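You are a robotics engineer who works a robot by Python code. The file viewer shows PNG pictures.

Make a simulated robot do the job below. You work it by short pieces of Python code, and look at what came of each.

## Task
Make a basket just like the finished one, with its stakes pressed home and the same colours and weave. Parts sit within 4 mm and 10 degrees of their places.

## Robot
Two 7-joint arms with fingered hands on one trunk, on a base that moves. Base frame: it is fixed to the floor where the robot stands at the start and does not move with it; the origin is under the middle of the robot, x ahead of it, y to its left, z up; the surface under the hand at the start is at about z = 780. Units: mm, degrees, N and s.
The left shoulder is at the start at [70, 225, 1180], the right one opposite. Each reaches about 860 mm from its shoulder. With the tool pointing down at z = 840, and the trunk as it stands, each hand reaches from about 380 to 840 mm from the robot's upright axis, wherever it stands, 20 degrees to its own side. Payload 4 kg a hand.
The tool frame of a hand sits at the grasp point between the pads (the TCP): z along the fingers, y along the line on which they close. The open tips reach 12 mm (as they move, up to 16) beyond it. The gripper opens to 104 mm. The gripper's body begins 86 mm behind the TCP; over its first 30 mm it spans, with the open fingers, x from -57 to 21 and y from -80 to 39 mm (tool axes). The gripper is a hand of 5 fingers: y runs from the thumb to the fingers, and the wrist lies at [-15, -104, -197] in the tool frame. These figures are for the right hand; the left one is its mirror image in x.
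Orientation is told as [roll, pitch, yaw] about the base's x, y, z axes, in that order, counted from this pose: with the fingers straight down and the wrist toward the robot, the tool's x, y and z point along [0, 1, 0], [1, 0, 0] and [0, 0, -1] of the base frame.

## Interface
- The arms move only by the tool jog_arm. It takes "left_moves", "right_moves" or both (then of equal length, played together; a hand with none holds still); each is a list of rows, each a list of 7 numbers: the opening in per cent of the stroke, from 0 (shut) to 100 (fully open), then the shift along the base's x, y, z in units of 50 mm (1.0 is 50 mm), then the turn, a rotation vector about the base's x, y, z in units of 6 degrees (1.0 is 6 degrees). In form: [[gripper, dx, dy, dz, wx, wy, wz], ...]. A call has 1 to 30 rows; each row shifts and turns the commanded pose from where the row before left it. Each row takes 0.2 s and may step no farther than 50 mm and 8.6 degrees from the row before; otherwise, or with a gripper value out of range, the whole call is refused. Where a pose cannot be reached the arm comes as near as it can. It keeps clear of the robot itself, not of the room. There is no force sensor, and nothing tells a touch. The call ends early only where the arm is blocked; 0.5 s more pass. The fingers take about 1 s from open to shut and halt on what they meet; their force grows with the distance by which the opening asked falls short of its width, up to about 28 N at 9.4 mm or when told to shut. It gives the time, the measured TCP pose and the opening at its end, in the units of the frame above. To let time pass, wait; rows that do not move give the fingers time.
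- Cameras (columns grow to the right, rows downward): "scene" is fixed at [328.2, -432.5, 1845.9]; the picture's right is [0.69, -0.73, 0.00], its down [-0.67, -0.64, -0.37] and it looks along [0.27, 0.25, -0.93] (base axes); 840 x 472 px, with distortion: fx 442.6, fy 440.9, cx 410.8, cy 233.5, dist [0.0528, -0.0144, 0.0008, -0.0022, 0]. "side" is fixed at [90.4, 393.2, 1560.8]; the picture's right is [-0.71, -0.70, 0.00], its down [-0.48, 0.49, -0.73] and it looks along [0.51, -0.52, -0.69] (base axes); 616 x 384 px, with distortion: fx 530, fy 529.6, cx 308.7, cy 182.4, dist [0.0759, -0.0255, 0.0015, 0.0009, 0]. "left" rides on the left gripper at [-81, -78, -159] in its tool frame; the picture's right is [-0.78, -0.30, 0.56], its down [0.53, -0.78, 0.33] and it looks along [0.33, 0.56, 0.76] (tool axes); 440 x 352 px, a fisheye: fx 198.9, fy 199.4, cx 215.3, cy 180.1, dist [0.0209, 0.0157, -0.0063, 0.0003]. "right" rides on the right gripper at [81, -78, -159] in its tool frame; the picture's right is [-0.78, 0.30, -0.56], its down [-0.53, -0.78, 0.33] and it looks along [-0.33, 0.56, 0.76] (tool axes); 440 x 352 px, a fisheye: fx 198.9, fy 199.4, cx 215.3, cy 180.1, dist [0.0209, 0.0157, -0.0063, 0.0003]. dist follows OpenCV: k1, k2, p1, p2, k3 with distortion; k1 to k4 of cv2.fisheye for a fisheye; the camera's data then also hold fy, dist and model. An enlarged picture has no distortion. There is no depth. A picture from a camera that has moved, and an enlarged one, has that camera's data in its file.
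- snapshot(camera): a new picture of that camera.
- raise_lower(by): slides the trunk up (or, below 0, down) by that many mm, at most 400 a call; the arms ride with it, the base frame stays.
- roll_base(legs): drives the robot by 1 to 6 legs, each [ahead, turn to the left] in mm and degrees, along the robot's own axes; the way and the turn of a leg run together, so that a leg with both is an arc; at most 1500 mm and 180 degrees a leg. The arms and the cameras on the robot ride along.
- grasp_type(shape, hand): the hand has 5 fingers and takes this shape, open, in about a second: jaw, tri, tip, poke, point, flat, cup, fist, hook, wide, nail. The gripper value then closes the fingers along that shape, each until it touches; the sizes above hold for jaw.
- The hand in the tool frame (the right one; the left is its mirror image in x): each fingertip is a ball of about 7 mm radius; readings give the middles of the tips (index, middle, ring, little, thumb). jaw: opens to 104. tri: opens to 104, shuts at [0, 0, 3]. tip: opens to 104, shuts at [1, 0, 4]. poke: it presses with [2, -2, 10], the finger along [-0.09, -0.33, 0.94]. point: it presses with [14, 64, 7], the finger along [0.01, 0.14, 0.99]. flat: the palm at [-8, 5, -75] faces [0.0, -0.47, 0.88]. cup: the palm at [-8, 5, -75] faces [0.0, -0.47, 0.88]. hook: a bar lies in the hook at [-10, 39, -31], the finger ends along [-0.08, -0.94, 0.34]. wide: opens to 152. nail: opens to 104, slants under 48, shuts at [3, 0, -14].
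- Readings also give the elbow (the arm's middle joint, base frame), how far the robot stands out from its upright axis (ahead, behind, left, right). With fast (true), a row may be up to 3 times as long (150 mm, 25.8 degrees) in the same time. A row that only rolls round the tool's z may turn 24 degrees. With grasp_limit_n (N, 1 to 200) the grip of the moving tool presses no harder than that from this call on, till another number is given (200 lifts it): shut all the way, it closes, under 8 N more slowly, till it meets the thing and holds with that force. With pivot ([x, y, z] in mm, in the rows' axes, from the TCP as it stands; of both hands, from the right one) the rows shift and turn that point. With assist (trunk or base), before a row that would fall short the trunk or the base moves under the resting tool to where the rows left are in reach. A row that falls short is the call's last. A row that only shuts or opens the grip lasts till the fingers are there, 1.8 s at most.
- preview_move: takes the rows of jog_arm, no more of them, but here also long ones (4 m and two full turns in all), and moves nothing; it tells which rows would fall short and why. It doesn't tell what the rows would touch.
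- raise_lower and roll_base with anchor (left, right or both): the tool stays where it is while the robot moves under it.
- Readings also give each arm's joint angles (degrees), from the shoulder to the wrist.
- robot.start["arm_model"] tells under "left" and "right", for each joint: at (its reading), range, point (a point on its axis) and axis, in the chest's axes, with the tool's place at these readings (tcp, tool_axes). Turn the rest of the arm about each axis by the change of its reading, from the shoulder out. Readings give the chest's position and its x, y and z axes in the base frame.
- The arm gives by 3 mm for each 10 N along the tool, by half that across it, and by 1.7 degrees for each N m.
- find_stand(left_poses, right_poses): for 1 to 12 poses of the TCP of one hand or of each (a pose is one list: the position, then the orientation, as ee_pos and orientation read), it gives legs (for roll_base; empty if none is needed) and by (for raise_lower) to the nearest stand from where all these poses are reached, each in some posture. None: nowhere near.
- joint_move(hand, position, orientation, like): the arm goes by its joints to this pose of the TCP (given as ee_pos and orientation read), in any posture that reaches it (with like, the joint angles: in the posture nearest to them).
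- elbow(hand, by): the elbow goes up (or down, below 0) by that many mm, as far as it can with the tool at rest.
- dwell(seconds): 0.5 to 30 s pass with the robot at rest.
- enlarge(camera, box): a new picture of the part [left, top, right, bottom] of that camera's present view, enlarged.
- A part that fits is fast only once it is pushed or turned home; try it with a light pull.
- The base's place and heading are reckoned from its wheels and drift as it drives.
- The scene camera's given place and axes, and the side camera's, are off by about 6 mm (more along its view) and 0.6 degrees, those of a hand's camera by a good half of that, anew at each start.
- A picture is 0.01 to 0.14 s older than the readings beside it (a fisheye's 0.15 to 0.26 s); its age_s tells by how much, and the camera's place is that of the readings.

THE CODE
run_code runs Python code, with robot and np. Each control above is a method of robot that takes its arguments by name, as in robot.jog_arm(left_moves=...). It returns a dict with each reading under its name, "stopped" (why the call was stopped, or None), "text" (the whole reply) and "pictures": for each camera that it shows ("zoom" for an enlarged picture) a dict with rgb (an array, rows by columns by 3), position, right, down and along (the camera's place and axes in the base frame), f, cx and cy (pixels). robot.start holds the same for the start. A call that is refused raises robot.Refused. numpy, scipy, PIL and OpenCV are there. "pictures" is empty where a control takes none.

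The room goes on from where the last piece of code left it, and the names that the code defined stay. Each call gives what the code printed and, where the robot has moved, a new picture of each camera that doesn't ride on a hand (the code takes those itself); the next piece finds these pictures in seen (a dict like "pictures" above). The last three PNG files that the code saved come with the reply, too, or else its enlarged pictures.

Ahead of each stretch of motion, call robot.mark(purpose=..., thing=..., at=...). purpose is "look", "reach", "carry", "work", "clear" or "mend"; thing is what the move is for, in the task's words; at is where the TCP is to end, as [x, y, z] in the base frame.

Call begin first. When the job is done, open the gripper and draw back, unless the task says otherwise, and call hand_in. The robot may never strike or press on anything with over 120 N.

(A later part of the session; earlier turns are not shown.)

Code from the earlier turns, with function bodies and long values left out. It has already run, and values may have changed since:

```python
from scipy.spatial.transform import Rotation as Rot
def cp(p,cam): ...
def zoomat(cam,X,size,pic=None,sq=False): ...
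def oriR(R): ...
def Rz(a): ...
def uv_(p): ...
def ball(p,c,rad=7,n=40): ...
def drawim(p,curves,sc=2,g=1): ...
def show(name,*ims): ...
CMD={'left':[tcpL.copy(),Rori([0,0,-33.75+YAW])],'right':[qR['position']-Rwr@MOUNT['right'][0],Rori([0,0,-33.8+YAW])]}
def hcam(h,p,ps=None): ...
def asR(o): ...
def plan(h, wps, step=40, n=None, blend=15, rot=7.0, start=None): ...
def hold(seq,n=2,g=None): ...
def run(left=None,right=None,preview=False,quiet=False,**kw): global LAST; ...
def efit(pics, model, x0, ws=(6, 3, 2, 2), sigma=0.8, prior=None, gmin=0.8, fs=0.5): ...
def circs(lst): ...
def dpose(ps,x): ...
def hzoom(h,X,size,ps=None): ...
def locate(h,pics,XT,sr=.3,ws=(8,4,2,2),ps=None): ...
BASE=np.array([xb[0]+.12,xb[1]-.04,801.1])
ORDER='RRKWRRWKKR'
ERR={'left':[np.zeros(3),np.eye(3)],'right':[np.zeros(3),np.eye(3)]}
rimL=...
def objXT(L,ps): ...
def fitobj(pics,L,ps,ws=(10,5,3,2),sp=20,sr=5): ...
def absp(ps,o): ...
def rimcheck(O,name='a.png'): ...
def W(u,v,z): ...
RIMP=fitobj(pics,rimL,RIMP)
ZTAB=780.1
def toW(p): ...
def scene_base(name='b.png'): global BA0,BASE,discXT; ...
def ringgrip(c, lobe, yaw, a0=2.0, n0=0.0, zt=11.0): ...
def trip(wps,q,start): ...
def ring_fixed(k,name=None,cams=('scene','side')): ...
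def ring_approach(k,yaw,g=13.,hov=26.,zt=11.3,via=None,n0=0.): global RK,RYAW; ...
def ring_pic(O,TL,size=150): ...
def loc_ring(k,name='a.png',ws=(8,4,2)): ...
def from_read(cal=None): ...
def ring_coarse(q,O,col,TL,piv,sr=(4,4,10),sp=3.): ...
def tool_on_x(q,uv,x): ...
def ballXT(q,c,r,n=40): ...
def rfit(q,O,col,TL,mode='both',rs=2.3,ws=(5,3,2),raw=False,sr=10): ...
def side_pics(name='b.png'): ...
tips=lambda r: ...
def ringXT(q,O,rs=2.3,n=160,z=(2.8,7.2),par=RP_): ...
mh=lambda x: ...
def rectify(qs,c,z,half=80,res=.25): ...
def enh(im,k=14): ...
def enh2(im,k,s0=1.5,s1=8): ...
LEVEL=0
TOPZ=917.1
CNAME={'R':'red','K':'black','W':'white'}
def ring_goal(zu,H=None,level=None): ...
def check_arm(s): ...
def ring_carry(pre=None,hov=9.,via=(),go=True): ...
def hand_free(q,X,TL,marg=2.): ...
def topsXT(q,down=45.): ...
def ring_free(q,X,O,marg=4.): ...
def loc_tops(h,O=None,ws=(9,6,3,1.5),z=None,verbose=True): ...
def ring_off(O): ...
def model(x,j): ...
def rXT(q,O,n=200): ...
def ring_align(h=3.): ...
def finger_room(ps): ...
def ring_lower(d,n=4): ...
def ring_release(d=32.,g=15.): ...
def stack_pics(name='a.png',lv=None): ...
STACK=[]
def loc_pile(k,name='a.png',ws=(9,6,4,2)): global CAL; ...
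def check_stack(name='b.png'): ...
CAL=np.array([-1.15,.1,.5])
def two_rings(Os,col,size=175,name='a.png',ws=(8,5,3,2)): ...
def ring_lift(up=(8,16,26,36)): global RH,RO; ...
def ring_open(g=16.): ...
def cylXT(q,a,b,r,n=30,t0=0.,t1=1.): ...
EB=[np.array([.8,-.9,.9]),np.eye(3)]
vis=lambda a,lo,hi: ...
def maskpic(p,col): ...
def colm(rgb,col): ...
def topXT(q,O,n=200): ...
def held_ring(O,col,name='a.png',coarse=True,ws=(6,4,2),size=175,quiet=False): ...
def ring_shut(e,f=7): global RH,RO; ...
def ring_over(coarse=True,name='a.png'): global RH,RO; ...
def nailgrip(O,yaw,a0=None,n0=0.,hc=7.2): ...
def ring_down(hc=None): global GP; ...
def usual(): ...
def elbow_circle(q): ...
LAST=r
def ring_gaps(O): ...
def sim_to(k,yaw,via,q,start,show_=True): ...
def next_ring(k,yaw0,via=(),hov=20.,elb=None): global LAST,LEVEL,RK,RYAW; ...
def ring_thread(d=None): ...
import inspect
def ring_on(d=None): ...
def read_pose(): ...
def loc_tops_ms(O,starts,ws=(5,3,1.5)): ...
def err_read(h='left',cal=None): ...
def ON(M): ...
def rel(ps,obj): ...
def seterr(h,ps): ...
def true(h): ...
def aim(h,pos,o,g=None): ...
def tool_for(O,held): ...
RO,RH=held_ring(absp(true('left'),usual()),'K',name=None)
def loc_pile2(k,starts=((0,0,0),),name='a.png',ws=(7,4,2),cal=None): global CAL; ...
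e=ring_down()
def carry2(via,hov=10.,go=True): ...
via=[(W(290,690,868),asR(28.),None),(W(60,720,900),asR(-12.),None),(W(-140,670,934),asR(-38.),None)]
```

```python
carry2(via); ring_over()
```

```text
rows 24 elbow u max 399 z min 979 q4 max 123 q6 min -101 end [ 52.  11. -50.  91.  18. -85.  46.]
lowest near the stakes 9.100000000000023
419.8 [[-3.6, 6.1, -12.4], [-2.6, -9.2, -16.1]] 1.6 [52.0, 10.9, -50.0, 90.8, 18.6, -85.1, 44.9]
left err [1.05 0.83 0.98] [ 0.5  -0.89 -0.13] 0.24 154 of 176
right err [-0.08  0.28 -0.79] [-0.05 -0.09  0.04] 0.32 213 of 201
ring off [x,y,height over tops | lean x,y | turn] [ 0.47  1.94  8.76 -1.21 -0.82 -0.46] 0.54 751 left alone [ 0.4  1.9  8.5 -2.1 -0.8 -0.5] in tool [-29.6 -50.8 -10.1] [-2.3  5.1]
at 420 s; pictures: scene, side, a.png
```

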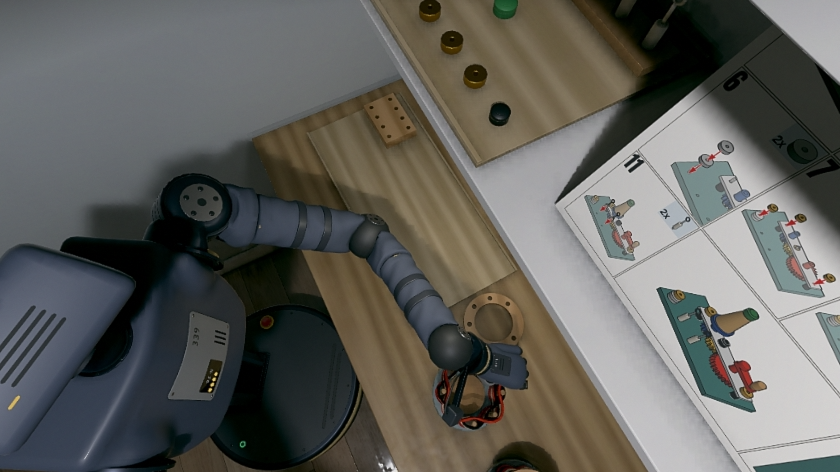

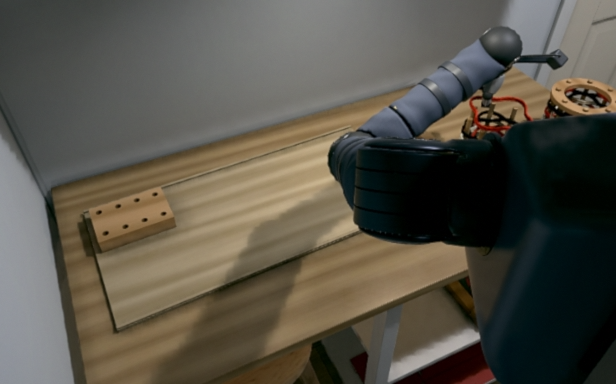

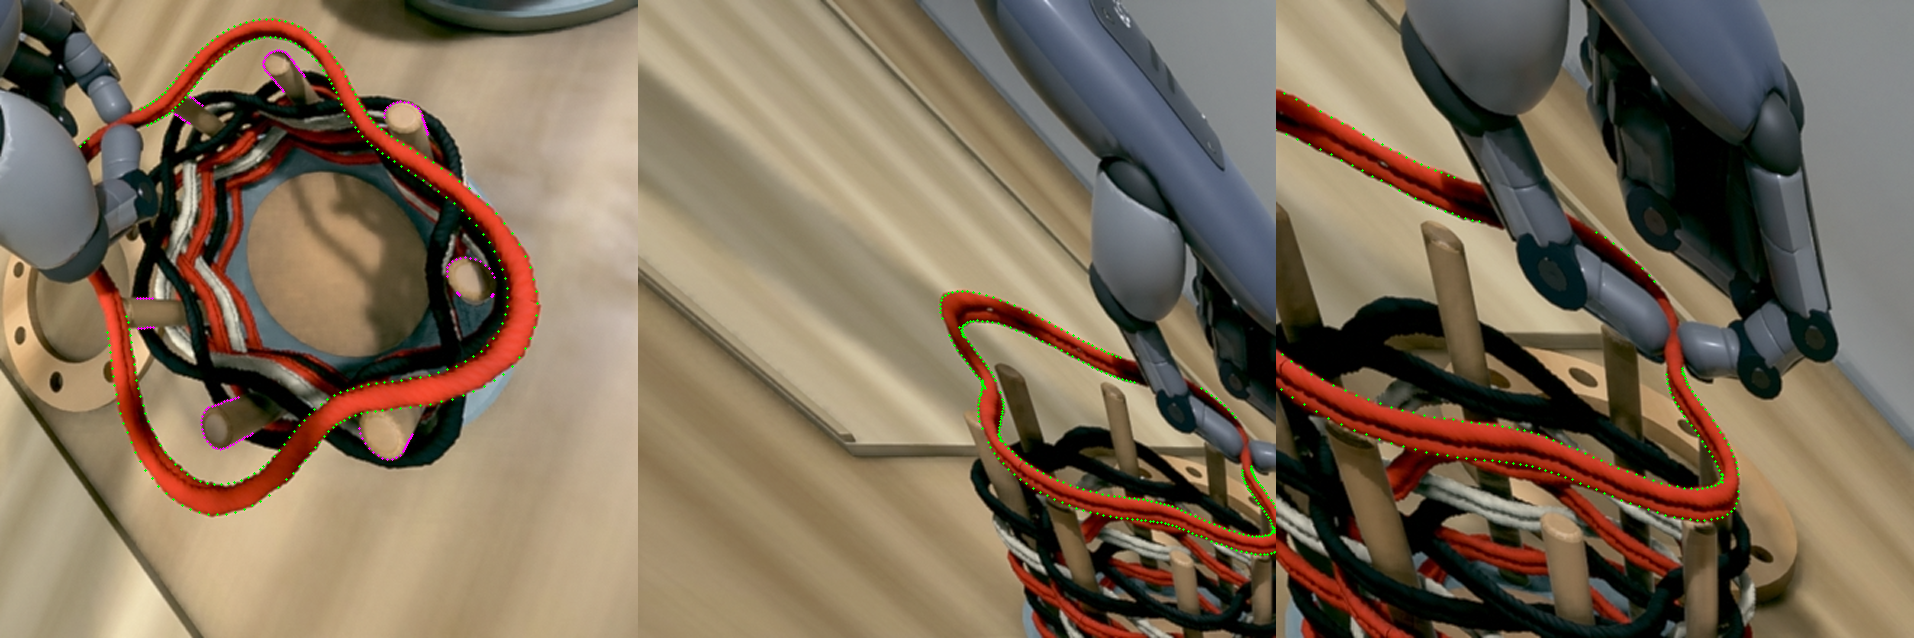

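```python
if ring_thread(d=23.): ring_open()
```

```text
left err [0.99 0.42 2.28] [ 0.05 -0.81 -0.  ] 0.27 153 of 179
right err [ 0.11  0.35 -0.95] [0.01 0.   0.02] 0.36 194 of 180
ring off [x,y,height over tops | lean x,y | turn] [-0.17 -0.72  3.56  0.46 -0.29  0.2 ] 0.65 803 left alone [-0.2 -0.7  4.  -0.4 -0.   0.3] in tool [-29.7 -50.7  -9.5] [-2.4  6. ]
{'thumb': 6.3, 'index': 5.1, 'middle': 13.4, 'ring': 17.5, 'little': 26.2}
422.0 [[-3.6, 6.1, -12.4], [-2.2, -9.7, -14.7]]
left err [ 0.19 -0.18 -0.01] [0.34 0.1  0.11] 0.25 141 of 161
right err [-0.43  0.57 -0.74] [-0.11 -0.11 -0.01] 0.33 166 of 178
ring off [x,y,height over tops | lean x,y | turn] [-0.93 -0.88 -7.11 -1.13 -0.37  0.66] 0.75 653 left alone [-0.9 -1.  -6.9 -0.2 -0.7  0.4] in tool [-29.9 -50.8  -8.7] [-4.2  4.9]
[(3.4, -6.2), (1.1, -5.8), (2.0, -6.7), (3.0, -7.6), (0.7, -8.0), (2.9, -8.4), (1.9, -7.5), (1.0, -6.6)]
423.3 [[-3.6, 6.1, -12.4], [-2.2, -9.7, -14.7]]
left err [0.81 0.   0.84] [ 0.42 -0.09  0.19] 0.24 185 of 200
right err [-0.25  0.31 -1.06] [-0.03 -0.08  0.01] 0.33 223 of 250
ring off [x,y,height over tops | lean x,y | turn] [  0.32  -0.39 -22.59   0.03   0.46   0.6 ] 1.0 599 left alone [  0.4  -0.5 -22.7   0.6   0.8   0.4] in tool [-30.3 -50.5  -8.4] [-3.7  4.6]
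424.8 [[-2.7, 15.4, -14.4], [-2.3, -15.6, -15.4]]
at 425 s; pictures: scene, side, a.png, b.png
```

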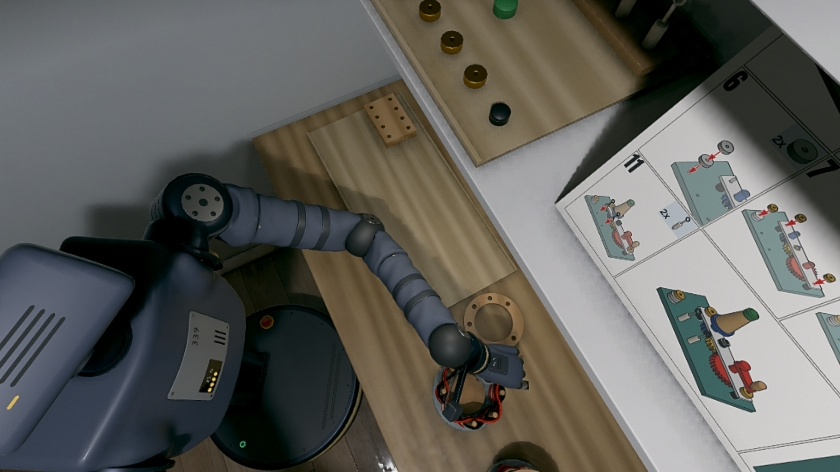

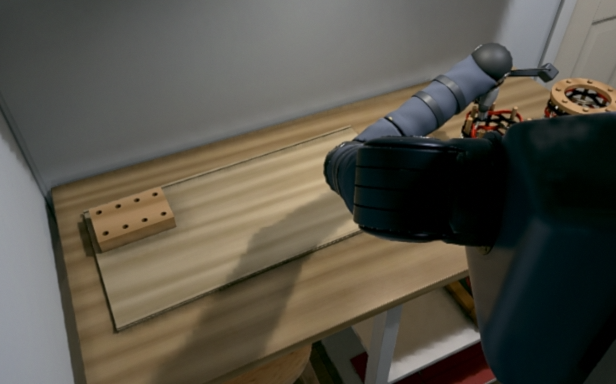

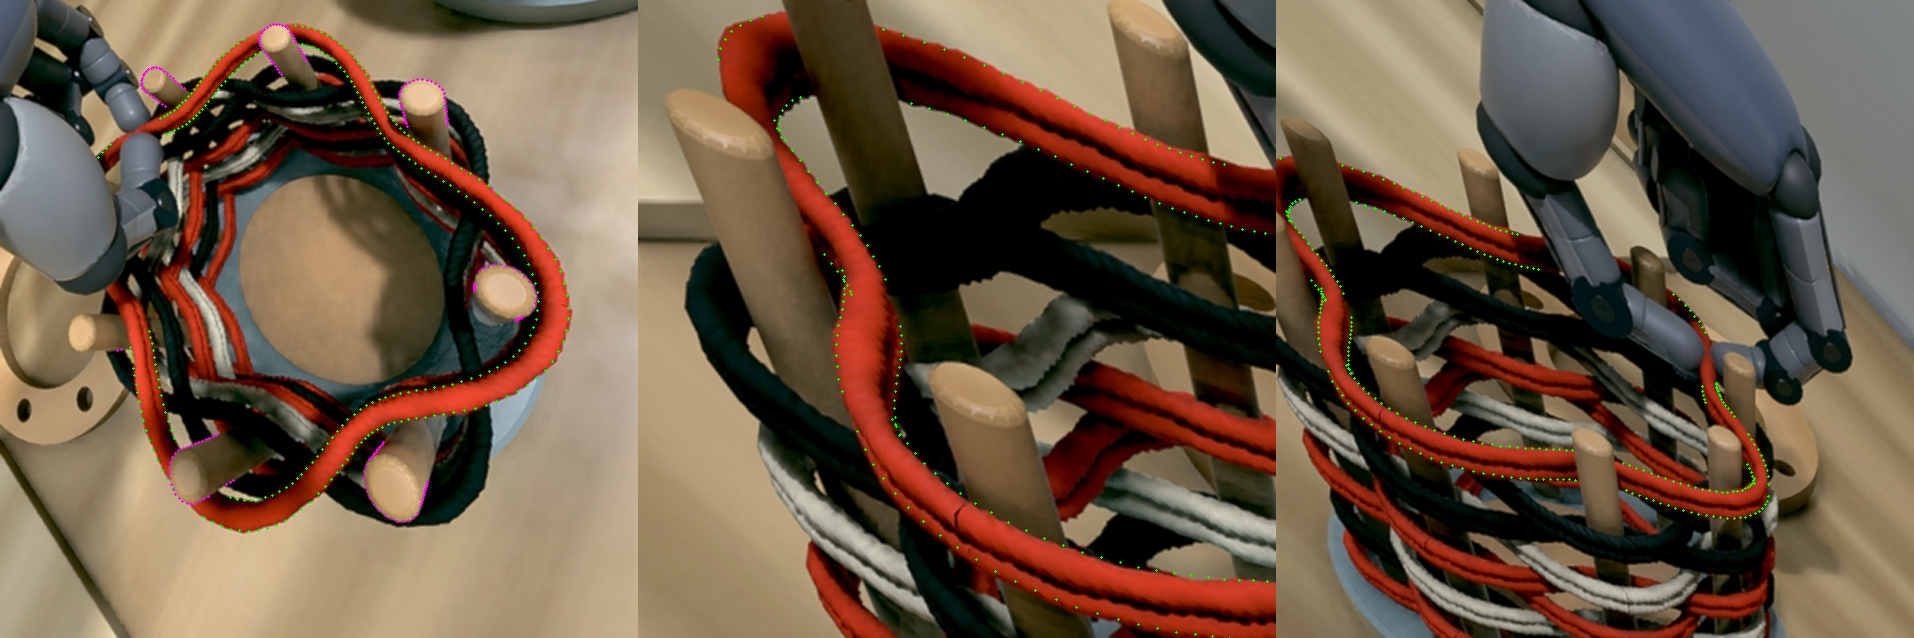

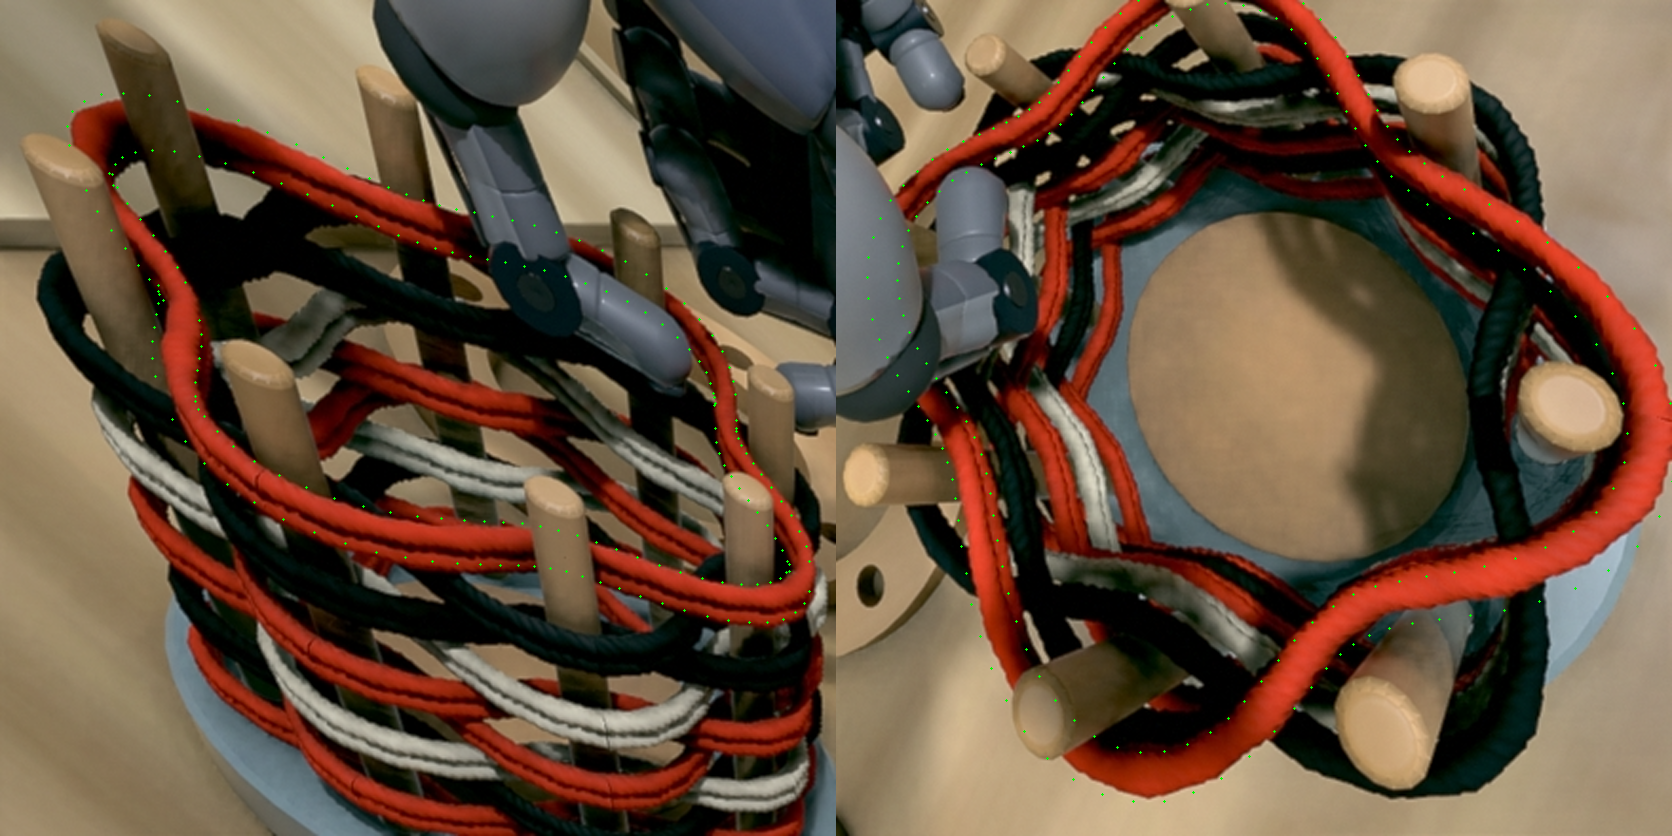

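```python
import linecache
ks=sorted([k for k in linecache.cache if k.startswith('code')],key=lambda s:int(s[4:]))
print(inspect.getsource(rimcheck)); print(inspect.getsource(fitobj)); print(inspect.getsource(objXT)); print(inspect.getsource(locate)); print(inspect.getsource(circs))
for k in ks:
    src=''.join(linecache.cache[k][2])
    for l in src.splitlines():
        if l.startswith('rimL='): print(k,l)
z3=zoomat('scene',RIMP[0]+W(40,0,0),140); q3=cp(z3,'s')
lines=[np.array([W(u,v,z) for v in np.linspace(560,820,60)]) for u,z in ((-160,788),(-160,780.1))]
show('a.png',drawim(q3,[objXT(rimL,RIMP)[0]]+lines,1.8,.8)); print(uv_(RIMP[0]))
```

```text
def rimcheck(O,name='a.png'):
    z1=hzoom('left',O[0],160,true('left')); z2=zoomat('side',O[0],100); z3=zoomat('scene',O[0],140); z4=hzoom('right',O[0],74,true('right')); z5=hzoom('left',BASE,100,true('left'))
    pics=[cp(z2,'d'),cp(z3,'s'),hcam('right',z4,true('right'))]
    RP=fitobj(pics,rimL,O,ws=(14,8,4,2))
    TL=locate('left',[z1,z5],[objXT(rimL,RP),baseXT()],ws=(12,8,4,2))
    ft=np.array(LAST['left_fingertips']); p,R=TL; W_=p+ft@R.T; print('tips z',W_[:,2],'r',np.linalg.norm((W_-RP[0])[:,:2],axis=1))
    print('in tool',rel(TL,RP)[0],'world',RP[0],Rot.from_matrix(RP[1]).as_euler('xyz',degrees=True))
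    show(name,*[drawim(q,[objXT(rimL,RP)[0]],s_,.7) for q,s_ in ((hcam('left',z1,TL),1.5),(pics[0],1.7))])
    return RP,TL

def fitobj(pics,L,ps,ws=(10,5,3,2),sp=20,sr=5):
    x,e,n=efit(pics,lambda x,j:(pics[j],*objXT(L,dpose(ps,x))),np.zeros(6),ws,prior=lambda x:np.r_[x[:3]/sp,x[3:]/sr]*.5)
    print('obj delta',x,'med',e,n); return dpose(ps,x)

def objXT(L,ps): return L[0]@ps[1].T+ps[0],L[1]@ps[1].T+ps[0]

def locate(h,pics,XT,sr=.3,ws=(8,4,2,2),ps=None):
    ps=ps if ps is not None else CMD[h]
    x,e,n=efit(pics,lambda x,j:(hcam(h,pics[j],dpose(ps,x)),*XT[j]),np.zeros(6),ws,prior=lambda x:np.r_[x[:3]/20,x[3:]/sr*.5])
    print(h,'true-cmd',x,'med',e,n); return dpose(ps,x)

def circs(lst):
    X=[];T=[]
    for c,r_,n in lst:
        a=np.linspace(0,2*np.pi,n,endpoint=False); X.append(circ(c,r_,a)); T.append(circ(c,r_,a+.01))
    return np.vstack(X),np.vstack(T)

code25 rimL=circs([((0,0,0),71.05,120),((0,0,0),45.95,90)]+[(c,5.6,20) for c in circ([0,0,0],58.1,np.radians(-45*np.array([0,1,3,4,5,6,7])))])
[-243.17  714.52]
at 425 s; pictures: a.png
```

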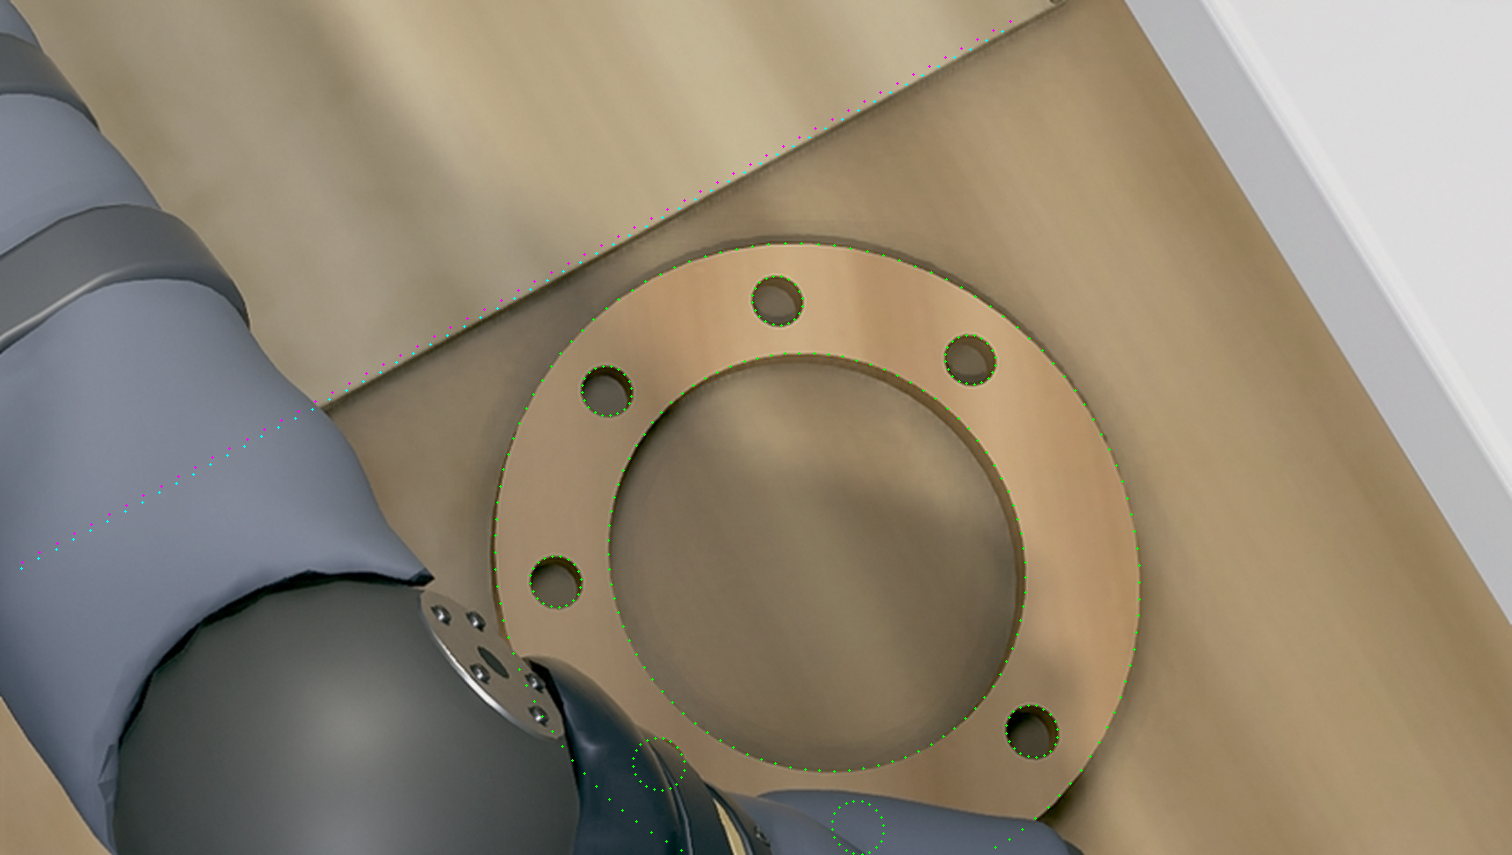

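```python
UTRAY=-161.5; RT=9.5
def nail_band(O,az,hc=7.3,tipmid=(-2.7,0.,-14.7),rad=58.5):
    Rt=asR(az-180.); return np.r_[O[0][:2]+(Rz(az)@[rad,0,0])[:2],ZTAB+hc]-Rt@np.array(tipmid),Rt
AZN=122.; gp,gR=nail_band(RIMP,AZN); print(gp,oriR(gR))
p0,R0_=CMD['left']; up=928-p0[2]; s0=plan('left',[(p0+[0,0,up],None,16.)],n=3)
ERR['left']=[np.array([0,0,1.5]),np.eye(3)]; g=aim('left',gp+[0,0,24],gR,37.)
s=plan('left',[(np.r_[p0[:2]*.45+gp[:2]*.55+[22,0],930.],gR,25.),(g[0]+[4,-3,50],gR,37.),g],step=40,blend=14,start=s0[-1]); check_arm(s0+s)
for x in s: 
    th=x[0]+x[1]@[0,-45,-24]; print(x[0].round(0),'thumb joint from basket axis %.0f'%np.linalg.norm((th-BASE)[:2]),'z %.0f'%th[2],'| hand cam',np.linalg.norm((x[0]+x[1]@[-81,-78,-159]-BASE)[:2]).round(0),(x[0]+x[1]@[-81,-78,-159])[2].round(0))
```

```text
[ 574.35 -402.82  772.7 ] [  0.   0. -58.]
rows 12 elbow u max 170 z min 950 q4 max 102 q6 min -87 end [ 34.  32. -46.  99.  24. -71.  38.]
[ 497. -529.  928.] thumb joint from basket axis 42 z 948 | hand cam 52.0 1085.0
[ 514. -510.  929.] thumb joint from basket axis 66 z 950 | hand cam 46.0 1087.0
[ 539. -483.  929.] thumb joint from basket axis 102 z 952 | hand cam 55.0 1088.0
[ 559. -459.  921.] thumb joint from basket axis 133 z 945 | hand cam 76.0 1080.0
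[ 567. -438.  893.] thumb joint from basket axis 153 z 917 | hand cam 97.0 1052.0
[ 574. -418.  864.] thumb joint from basket axis 172 z 888 | hand cam 118.0 1023.0
[ 577. -406.  831.] thumb joint from basket axis 184 z 855 | hand cam 131.0 990.0
[ 575. -403.  806.] thumb joint from basket axis 185 z 830 | hand cam 133.0 965.0
[ 574. -403.  795.] thumb joint from basket axis 184 z 819 | hand cam 133.0 954.0
at 425 s; pictures: none, as the robot has not moved
```

```python
STACK.append(RK[0]); LEVEL=len(STACK); print(''.join(STACK),ORDER)
robot.mark(purpose='clear',thing='red weaver ring',at=list(p0+[0,0,up])); r=run(s0,quiet=True); assert not r['stopped']
robot.mark(purpose='reach',thing='rim',at=list(gp)); r=run(hold(s,3),quiet=True); assert not r['stopped']; print(r['time'],tips(r),r['left_width'])
scene_base(None); check_stack()
def loc_rim(O,name='a.png',ws=(9,6,3,2),size=170):
    global CAL
    err_read(cal=CAL); t=true('left'); z=hzoom('left',O[0],size,t); q=hcam('left',z,t); X,T=objXT(rimL,O); ok=hand_free(q,X,t,4.)
    x,e,n=efit([z],lambda x,j:(hcam('left',z,dpose(t,x)),X[ok],T[ok]),np.zeros(6),ws,prior=lambda x:np.r_[x[:3]/10,x[3:5]/.2,x[5]/.5]*.5)
    TL=dpose(t,x); seterr('left',TL); CAL=TL[0]-toW(LAST['left_ee_pos']); print('true-cmd',ERR['left'][0],Rot.from_matrix(ERR['left'][1]).as_rotvec(degrees=True),'true-read',CAL,e,n,'of',ok.sum())
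    low=objXT(circs([((0,0,-RT),71.05,120),((0,0,-RT),45.95,90)]),O)[0]
    if name: show(name,drawim(hcam('left',z,TL),[X[ok],low],2.2,.8))
CAL=np.array([-.3,0,-.1]); loc_rim(RIMP)
```

```text
RRKWRRWKKR RRKWRRWKKR
428.4 [[-0.9, 25.5, -13.1], [-1.0, -27.1, -15.8]] 38.2
base moved [-0.01  0.    0.  ] 0.21 185
disc off [-1.49  1.04] 0.2 100
tops off [[-0.0, -0.0], [-0.1, -0.0], [-0.0, 0.1], [-0.0, -0.0], [0.0, -0.0], [0.0, -0.0], [0.1, 0.0], [0.0, 0.0]]
ring 10 off its place [-0.  -0.9 -0.3 -0.3  0.5  0.9] 1.07 599
true-cmd [ 0.8   0.75 -1.36] [ 0.36 -0.11 -0.37] true-read [-0.25 -0.83 -0.54] 0.13 204 of 204
at 428 s; pictures: scene, side, b.png, a.png
```

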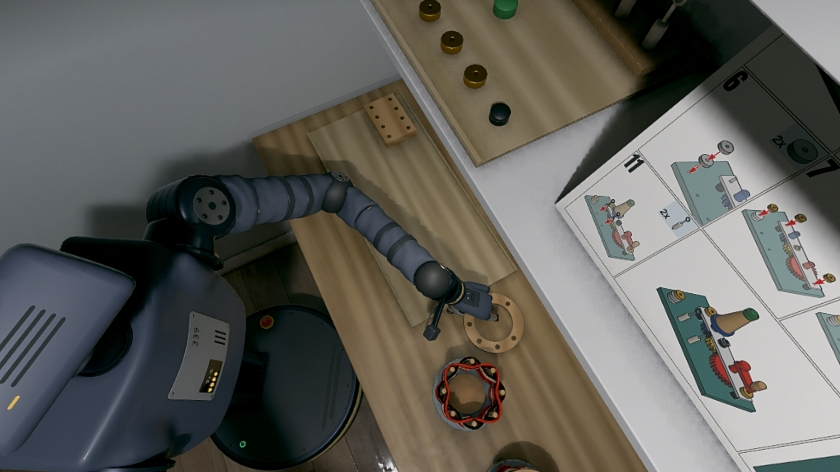

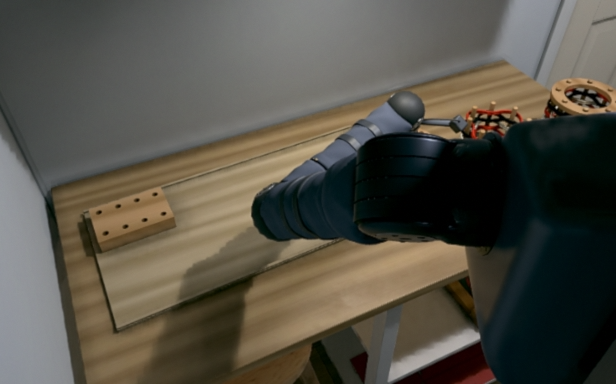

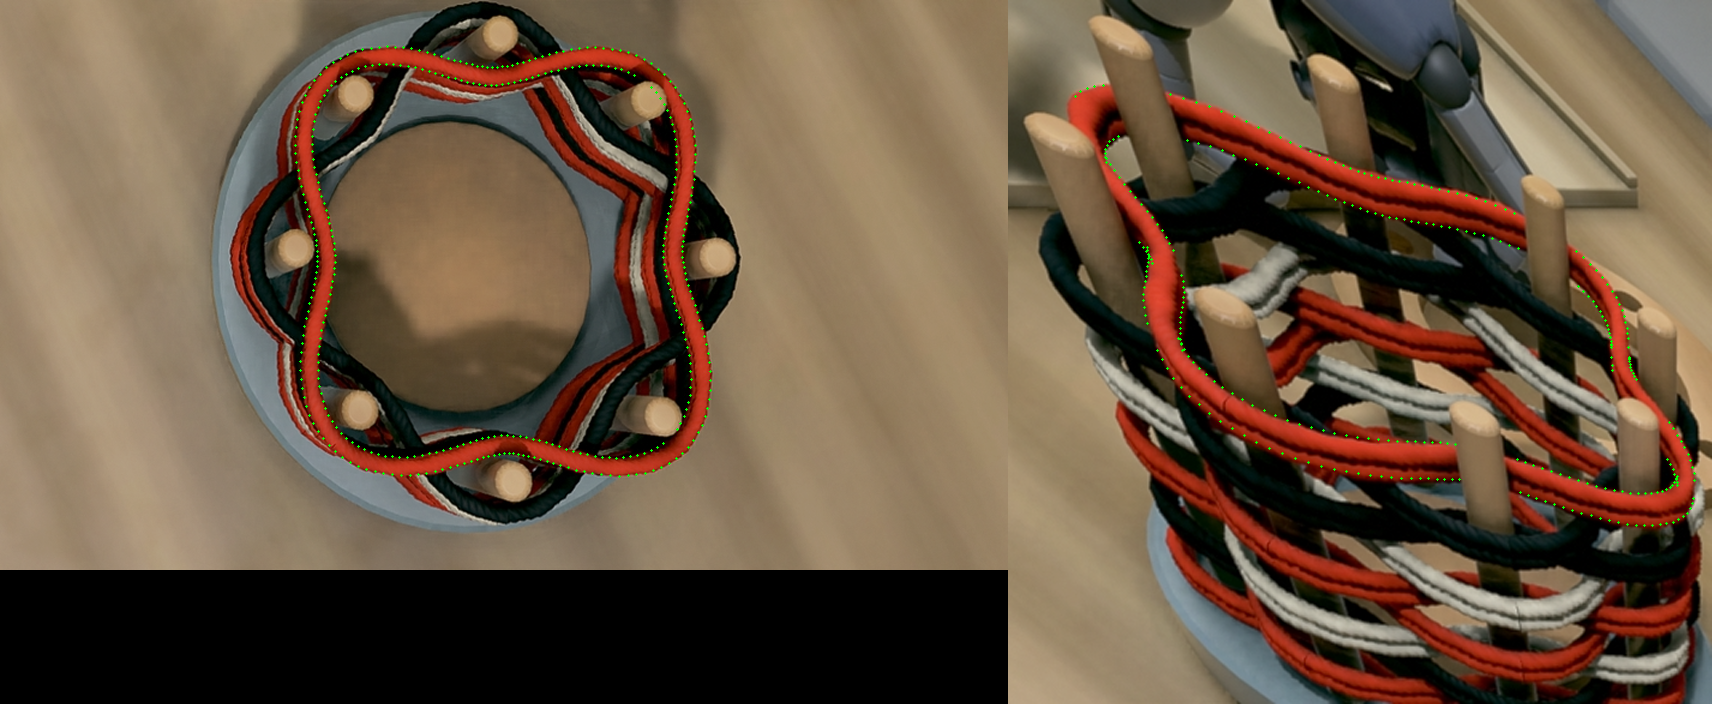

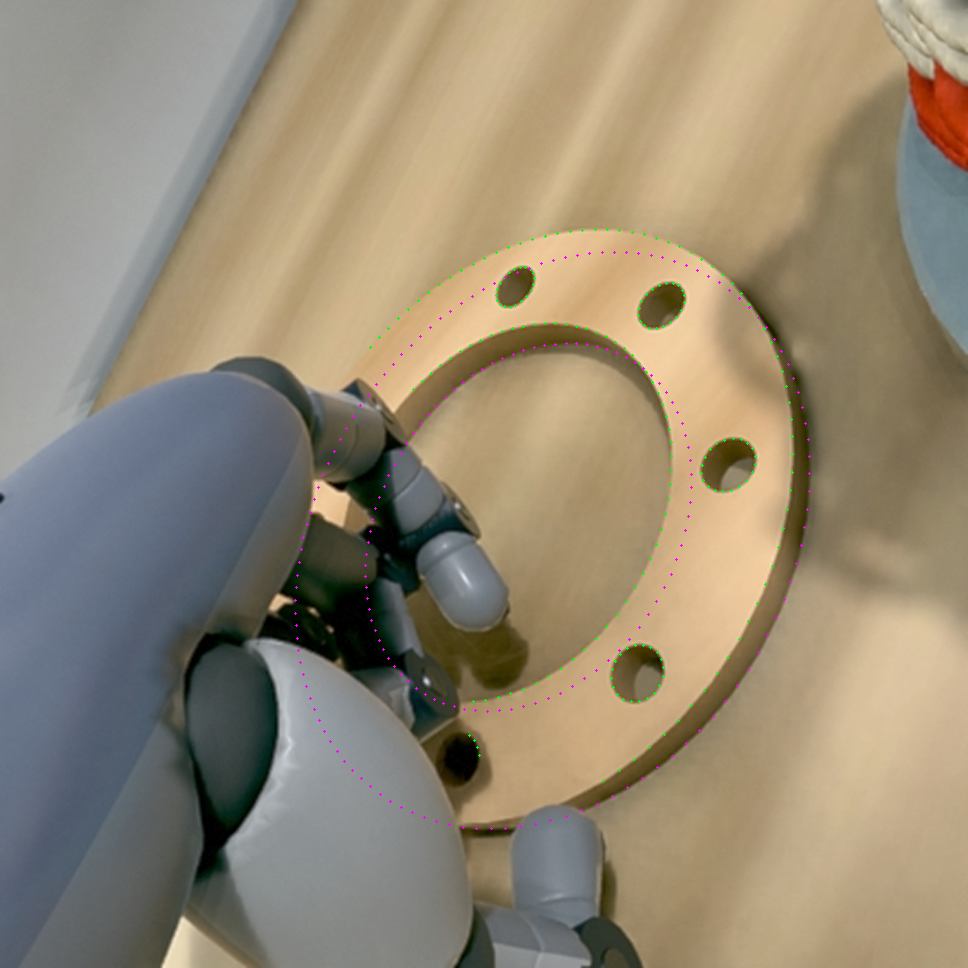

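```python
RT=10.
Rx=lambda a:Rot.from_euler('x',a,degrees=True).as_matrix()
gR=asR(AZN-180.)@Rx(-2.5); gp=np.r_[RIMP[0][:2]+(Rz(AZN)@[58.5,0,0])[:2],ZTAB+7.0]-gR@np.array([-1.4,-.8,-14.45])
ERR['left'][0]=CAL+.5*(toW(LAST['left_ee_pos'])-CMD['left'][0])+[0,0,.8]
robot.mark(purpose='reach',thing='rim',at=list(gp))
r=run(hold(plan('left',[aim('left',gp,gR)],n=3),2),quiet=True); assert not r['stopped']
loc_rim(RIMP); TL=true('left'); ft=np.array(LAST['left_fingertips']); Wt=TL[0]+ft[[0,4]]@TL[1].T
print(r['time'],tips(r),'off',gR.T@(TL[0]-gp),'tip heights',Wt[:,2]-ZTAB,'radii',np.linalg.norm((Wt-RIMP[0])[:,:2],axis=1))
```

```text
true-cmd [ 0.91 -0.5   0.73] [ 0.45 -0.19 -0.31] true-read [ 0.07  0.18 -1.31] 0.14 193 of 193
429.5 [[-0.9, 25.5, -13.1], [-1.0, -27.1, -15.8]] off [ 0.29  0.76 -0.84] tip heights [7.66 8.09] radii [31.45 84.11]
at 430 s; pictures: scene, side, a.png
```

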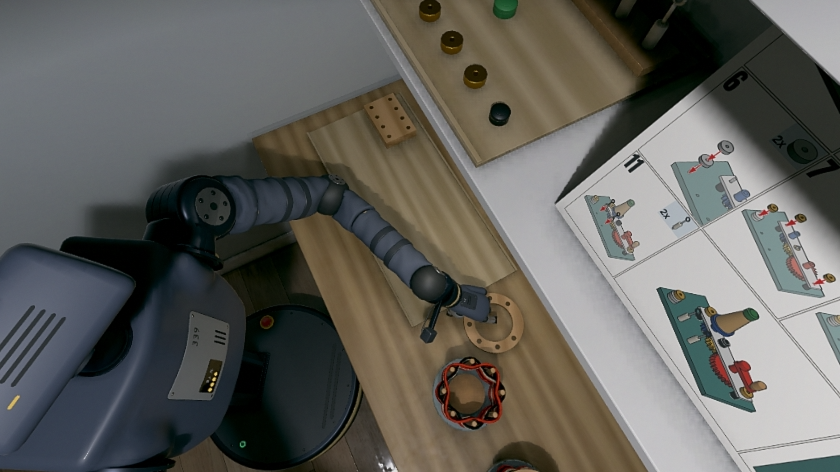

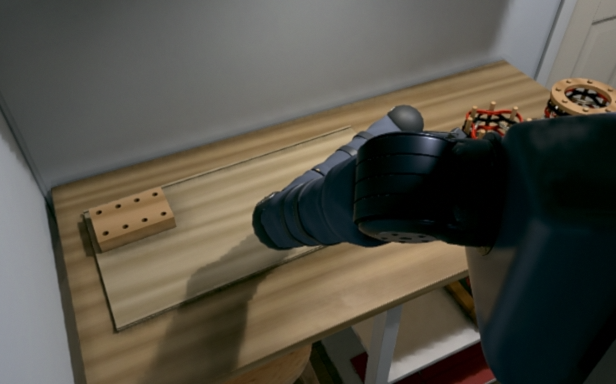

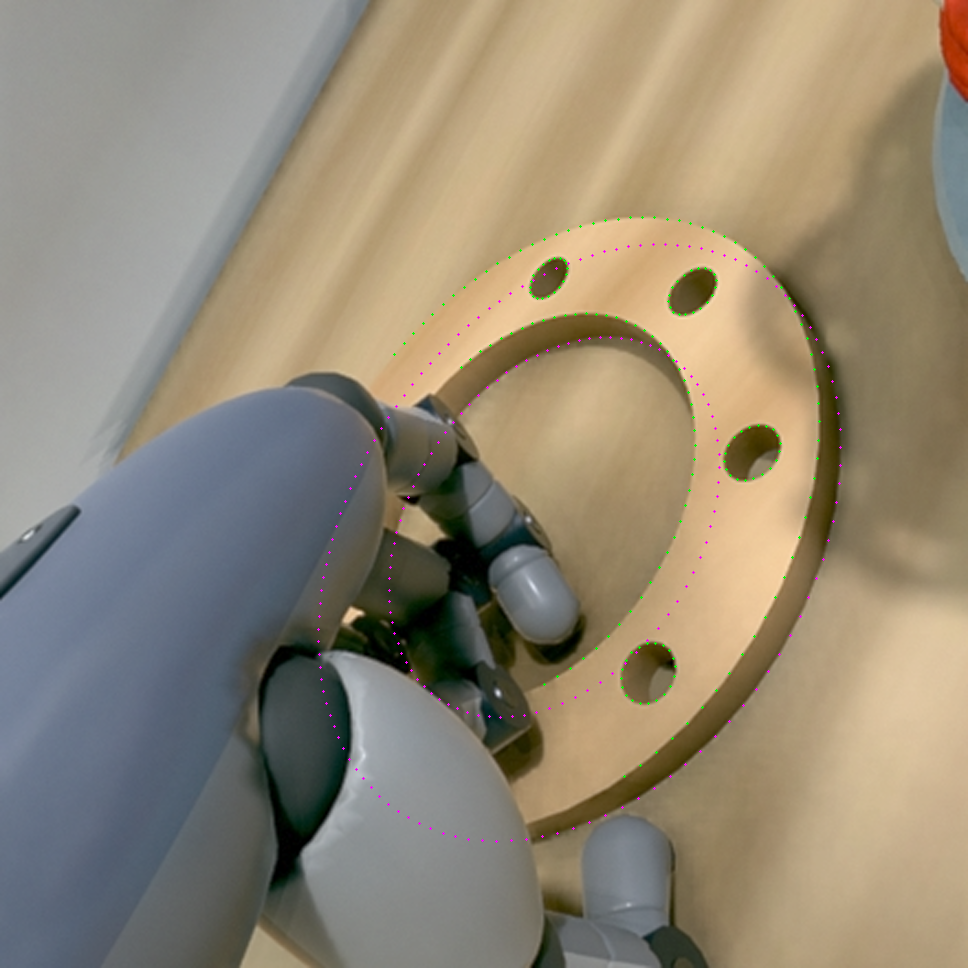

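```python
p0,R0_=CMD['left']; p1=p0+[0,0,-1.6]-gR@[0,.3,0]
r=run([(p1,R0_,37.)]+[(p1,R0_,0.)]*3,quiet=True,grasp_limit_n=9); assert not r['stopped']; print(r['time'],tips(r),r['left_width'])
def held_rim(O,name='a.png',ws=(9,6,3,2),size=170,keep=False):
    if not keep: err_read(cal=CAL)
    TL=true('left'); z=hzoom('left',O[0],size,TL); q=hcam('left',z,TL); ok=hand_free(q,objXT(rimL,O)[0],TL,4.); L=(rimL[0][ok],rimL[1][ok])
    x,e,n=efit([q],lambda x,j:(q,*objXT(L,dpose(O,x))),np.zeros(6),ws,prior=lambda x:np.r_[x[:3]/20,x[3:]/10]*.5); O1=dpose(O,x); H=rel(TL,O1)
    ft=np.array(LAST['left_fingertips']); T_=(ft-H[0])@H[1]
    print('rim world',O1[0],uv_(O1[0]),Rot.from_matrix(O1[1]).as_euler('xyz',degrees=True),e,n,'of',ok.sum(),'| in tool',H[0],'tips under top',(-T_[:,2]).round(1),'r',np.linalg.norm(T_[:,:2],axis=1).round(1))
    if name: show(name,drawim(q,[objXT(L,O1)[0]],1.8,.8))
    return O1,H
MO,MH=held_rim(RIMP)
```

```text
431.8 [[-3.9, 14.4, -13.3], [-1.1, -17.3, -15.1]] 13.7
rim world [ 597.36 -449.74  792.26] [-241.03  707.81] [ 1.9   5.37 47.68] 0.51 100 of 190 | in tool [ -3.68  52.15 -17.52] tips under top [  6.  -36.1 -44.4 -51.5   5.4] r [37.5 57.8 65.3 71.2 69.3]
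at 432 s; pictures: scene, side, a.png
```

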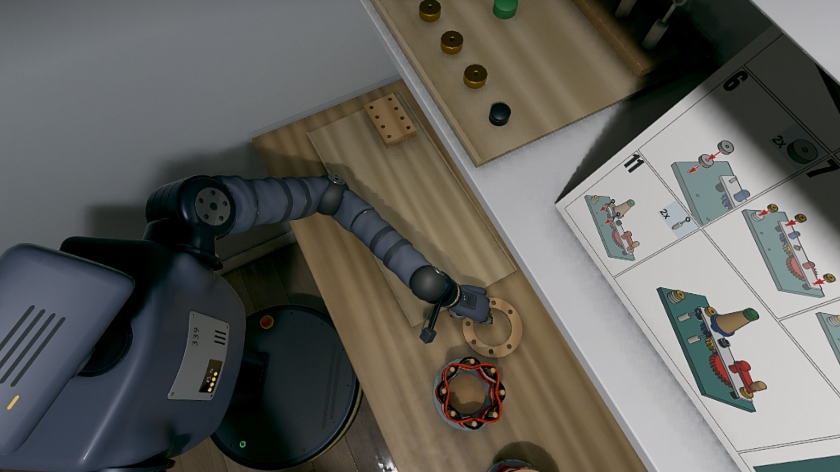

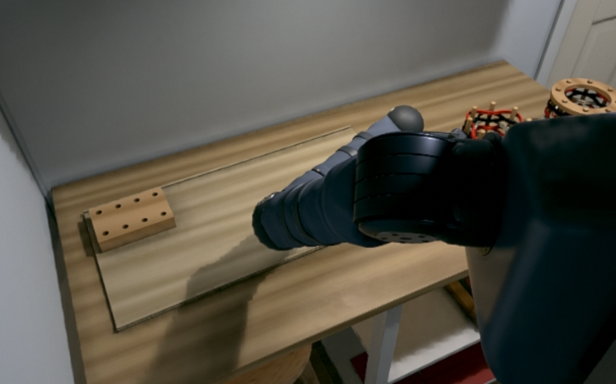

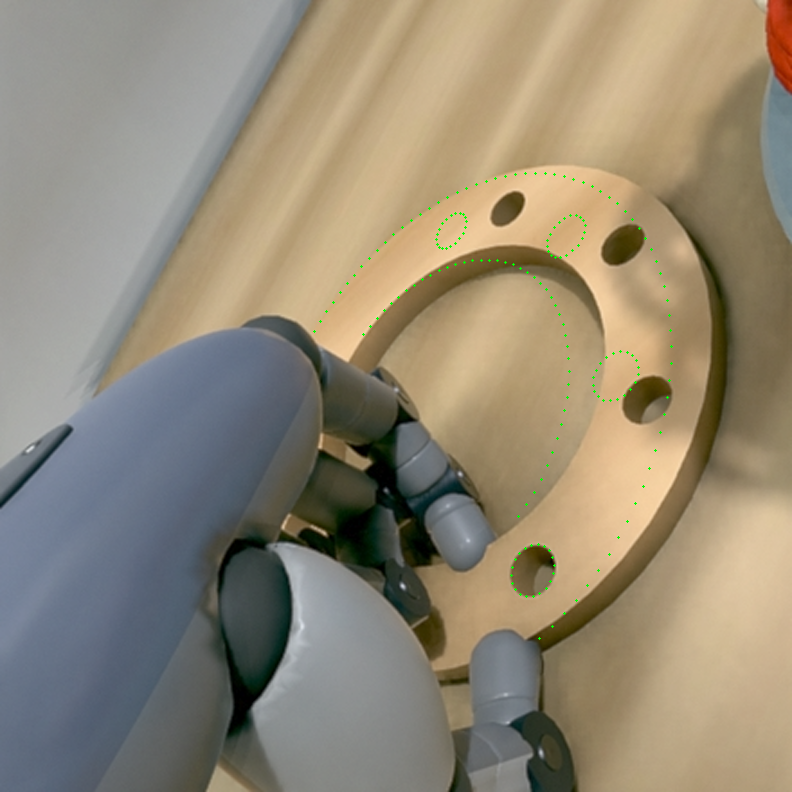

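```python
TL=true('left'); pin=TL[0]+TL[1]@[-2.5,-1.5,-14]
best=None
for a in (-14,-11,-8,-5):
    O=(np.r_[(pin+Rz(a)@(RIMP[0]-pin))[:2],RIMP[0][2]],Rz(a)@RIMP[1]); O1,H=held_rim(O,name=None)
z=hzoom('left',pin,60,TL); z3=zoomat('scene',RIMP[0],140)
MO,MH=held_rim((np.r_[(pin+Rz(-10)@(RIMP[0]-pin))[:2],RIMP[0][2]],Rz(-10)@RIMP[1]),name='b.png')
q=hcam('left',z,TL); ft=np.array(LAST['left_fingertips'])
show('a.png',drawim(q,[ball(q,TL[0]+TL[1]@t) for t in ft[[0,4]]],1.8,.8),drawim(cp(z3,'s'),[objXT(rimL,MO)[0]],1.3,.8))
```

```text
rim world [ 593.64 -457.77  788.85] [-249.83  706.79] [ 0.02  0.04 37.75] 0.13 201 of 203 | in tool [-11.09  56.85 -13.92] tips under top [  2.3 -38.9 -45.6 -51.6   1.8] r [43.  64.8 74.4 81.6 74.8]
rim world [ 593.67 -457.83  788.85] [-249.87  706.83] [ 0.02  0.03 37.7 ] 0.13 200 of 201 | in tool [-11.1   56.91 -13.92] tips under top [  2.3 -38.9 -45.6 -51.6   1.8] r [43.1 64.9 74.5 81.7 74.9]
rim world [ 593.58 -457.71  788.96] [-249.79  706.71] [ 0.08  0.02 37.75] 0.13 196 of 197 | in tool [-11.12  56.77 -14.03] tips under top [  2.5 -38.7 -45.4 -51.5   2. ] r [42.9 64.8 74.4 81.6 74.7]
rim world [ 594.69 -453.29  791.94] [-245.24  706.39] [ 1.37  2.78 42.96] 0.35 95 of 194 | in tool [ -7.82  53.74 -17.13] tips under top [  5.7 -35.8 -43.3 -49.8   5.5] r [39.3 60.8 69.5 76.3 71.2]
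rim world [ 593.61 -457.71  788.95] [-249.77  706.74] [ 0.07  0.02 37.72] 0.13 200 of 201 | in tool [-11.08  56.78 -14.02] tips under top [  2.5 -38.7 -45.4 -51.5   2. ] r [42.9 64.8 74.4 81.6 74.7]
at 432 s; pictures: b.png, a.png
```

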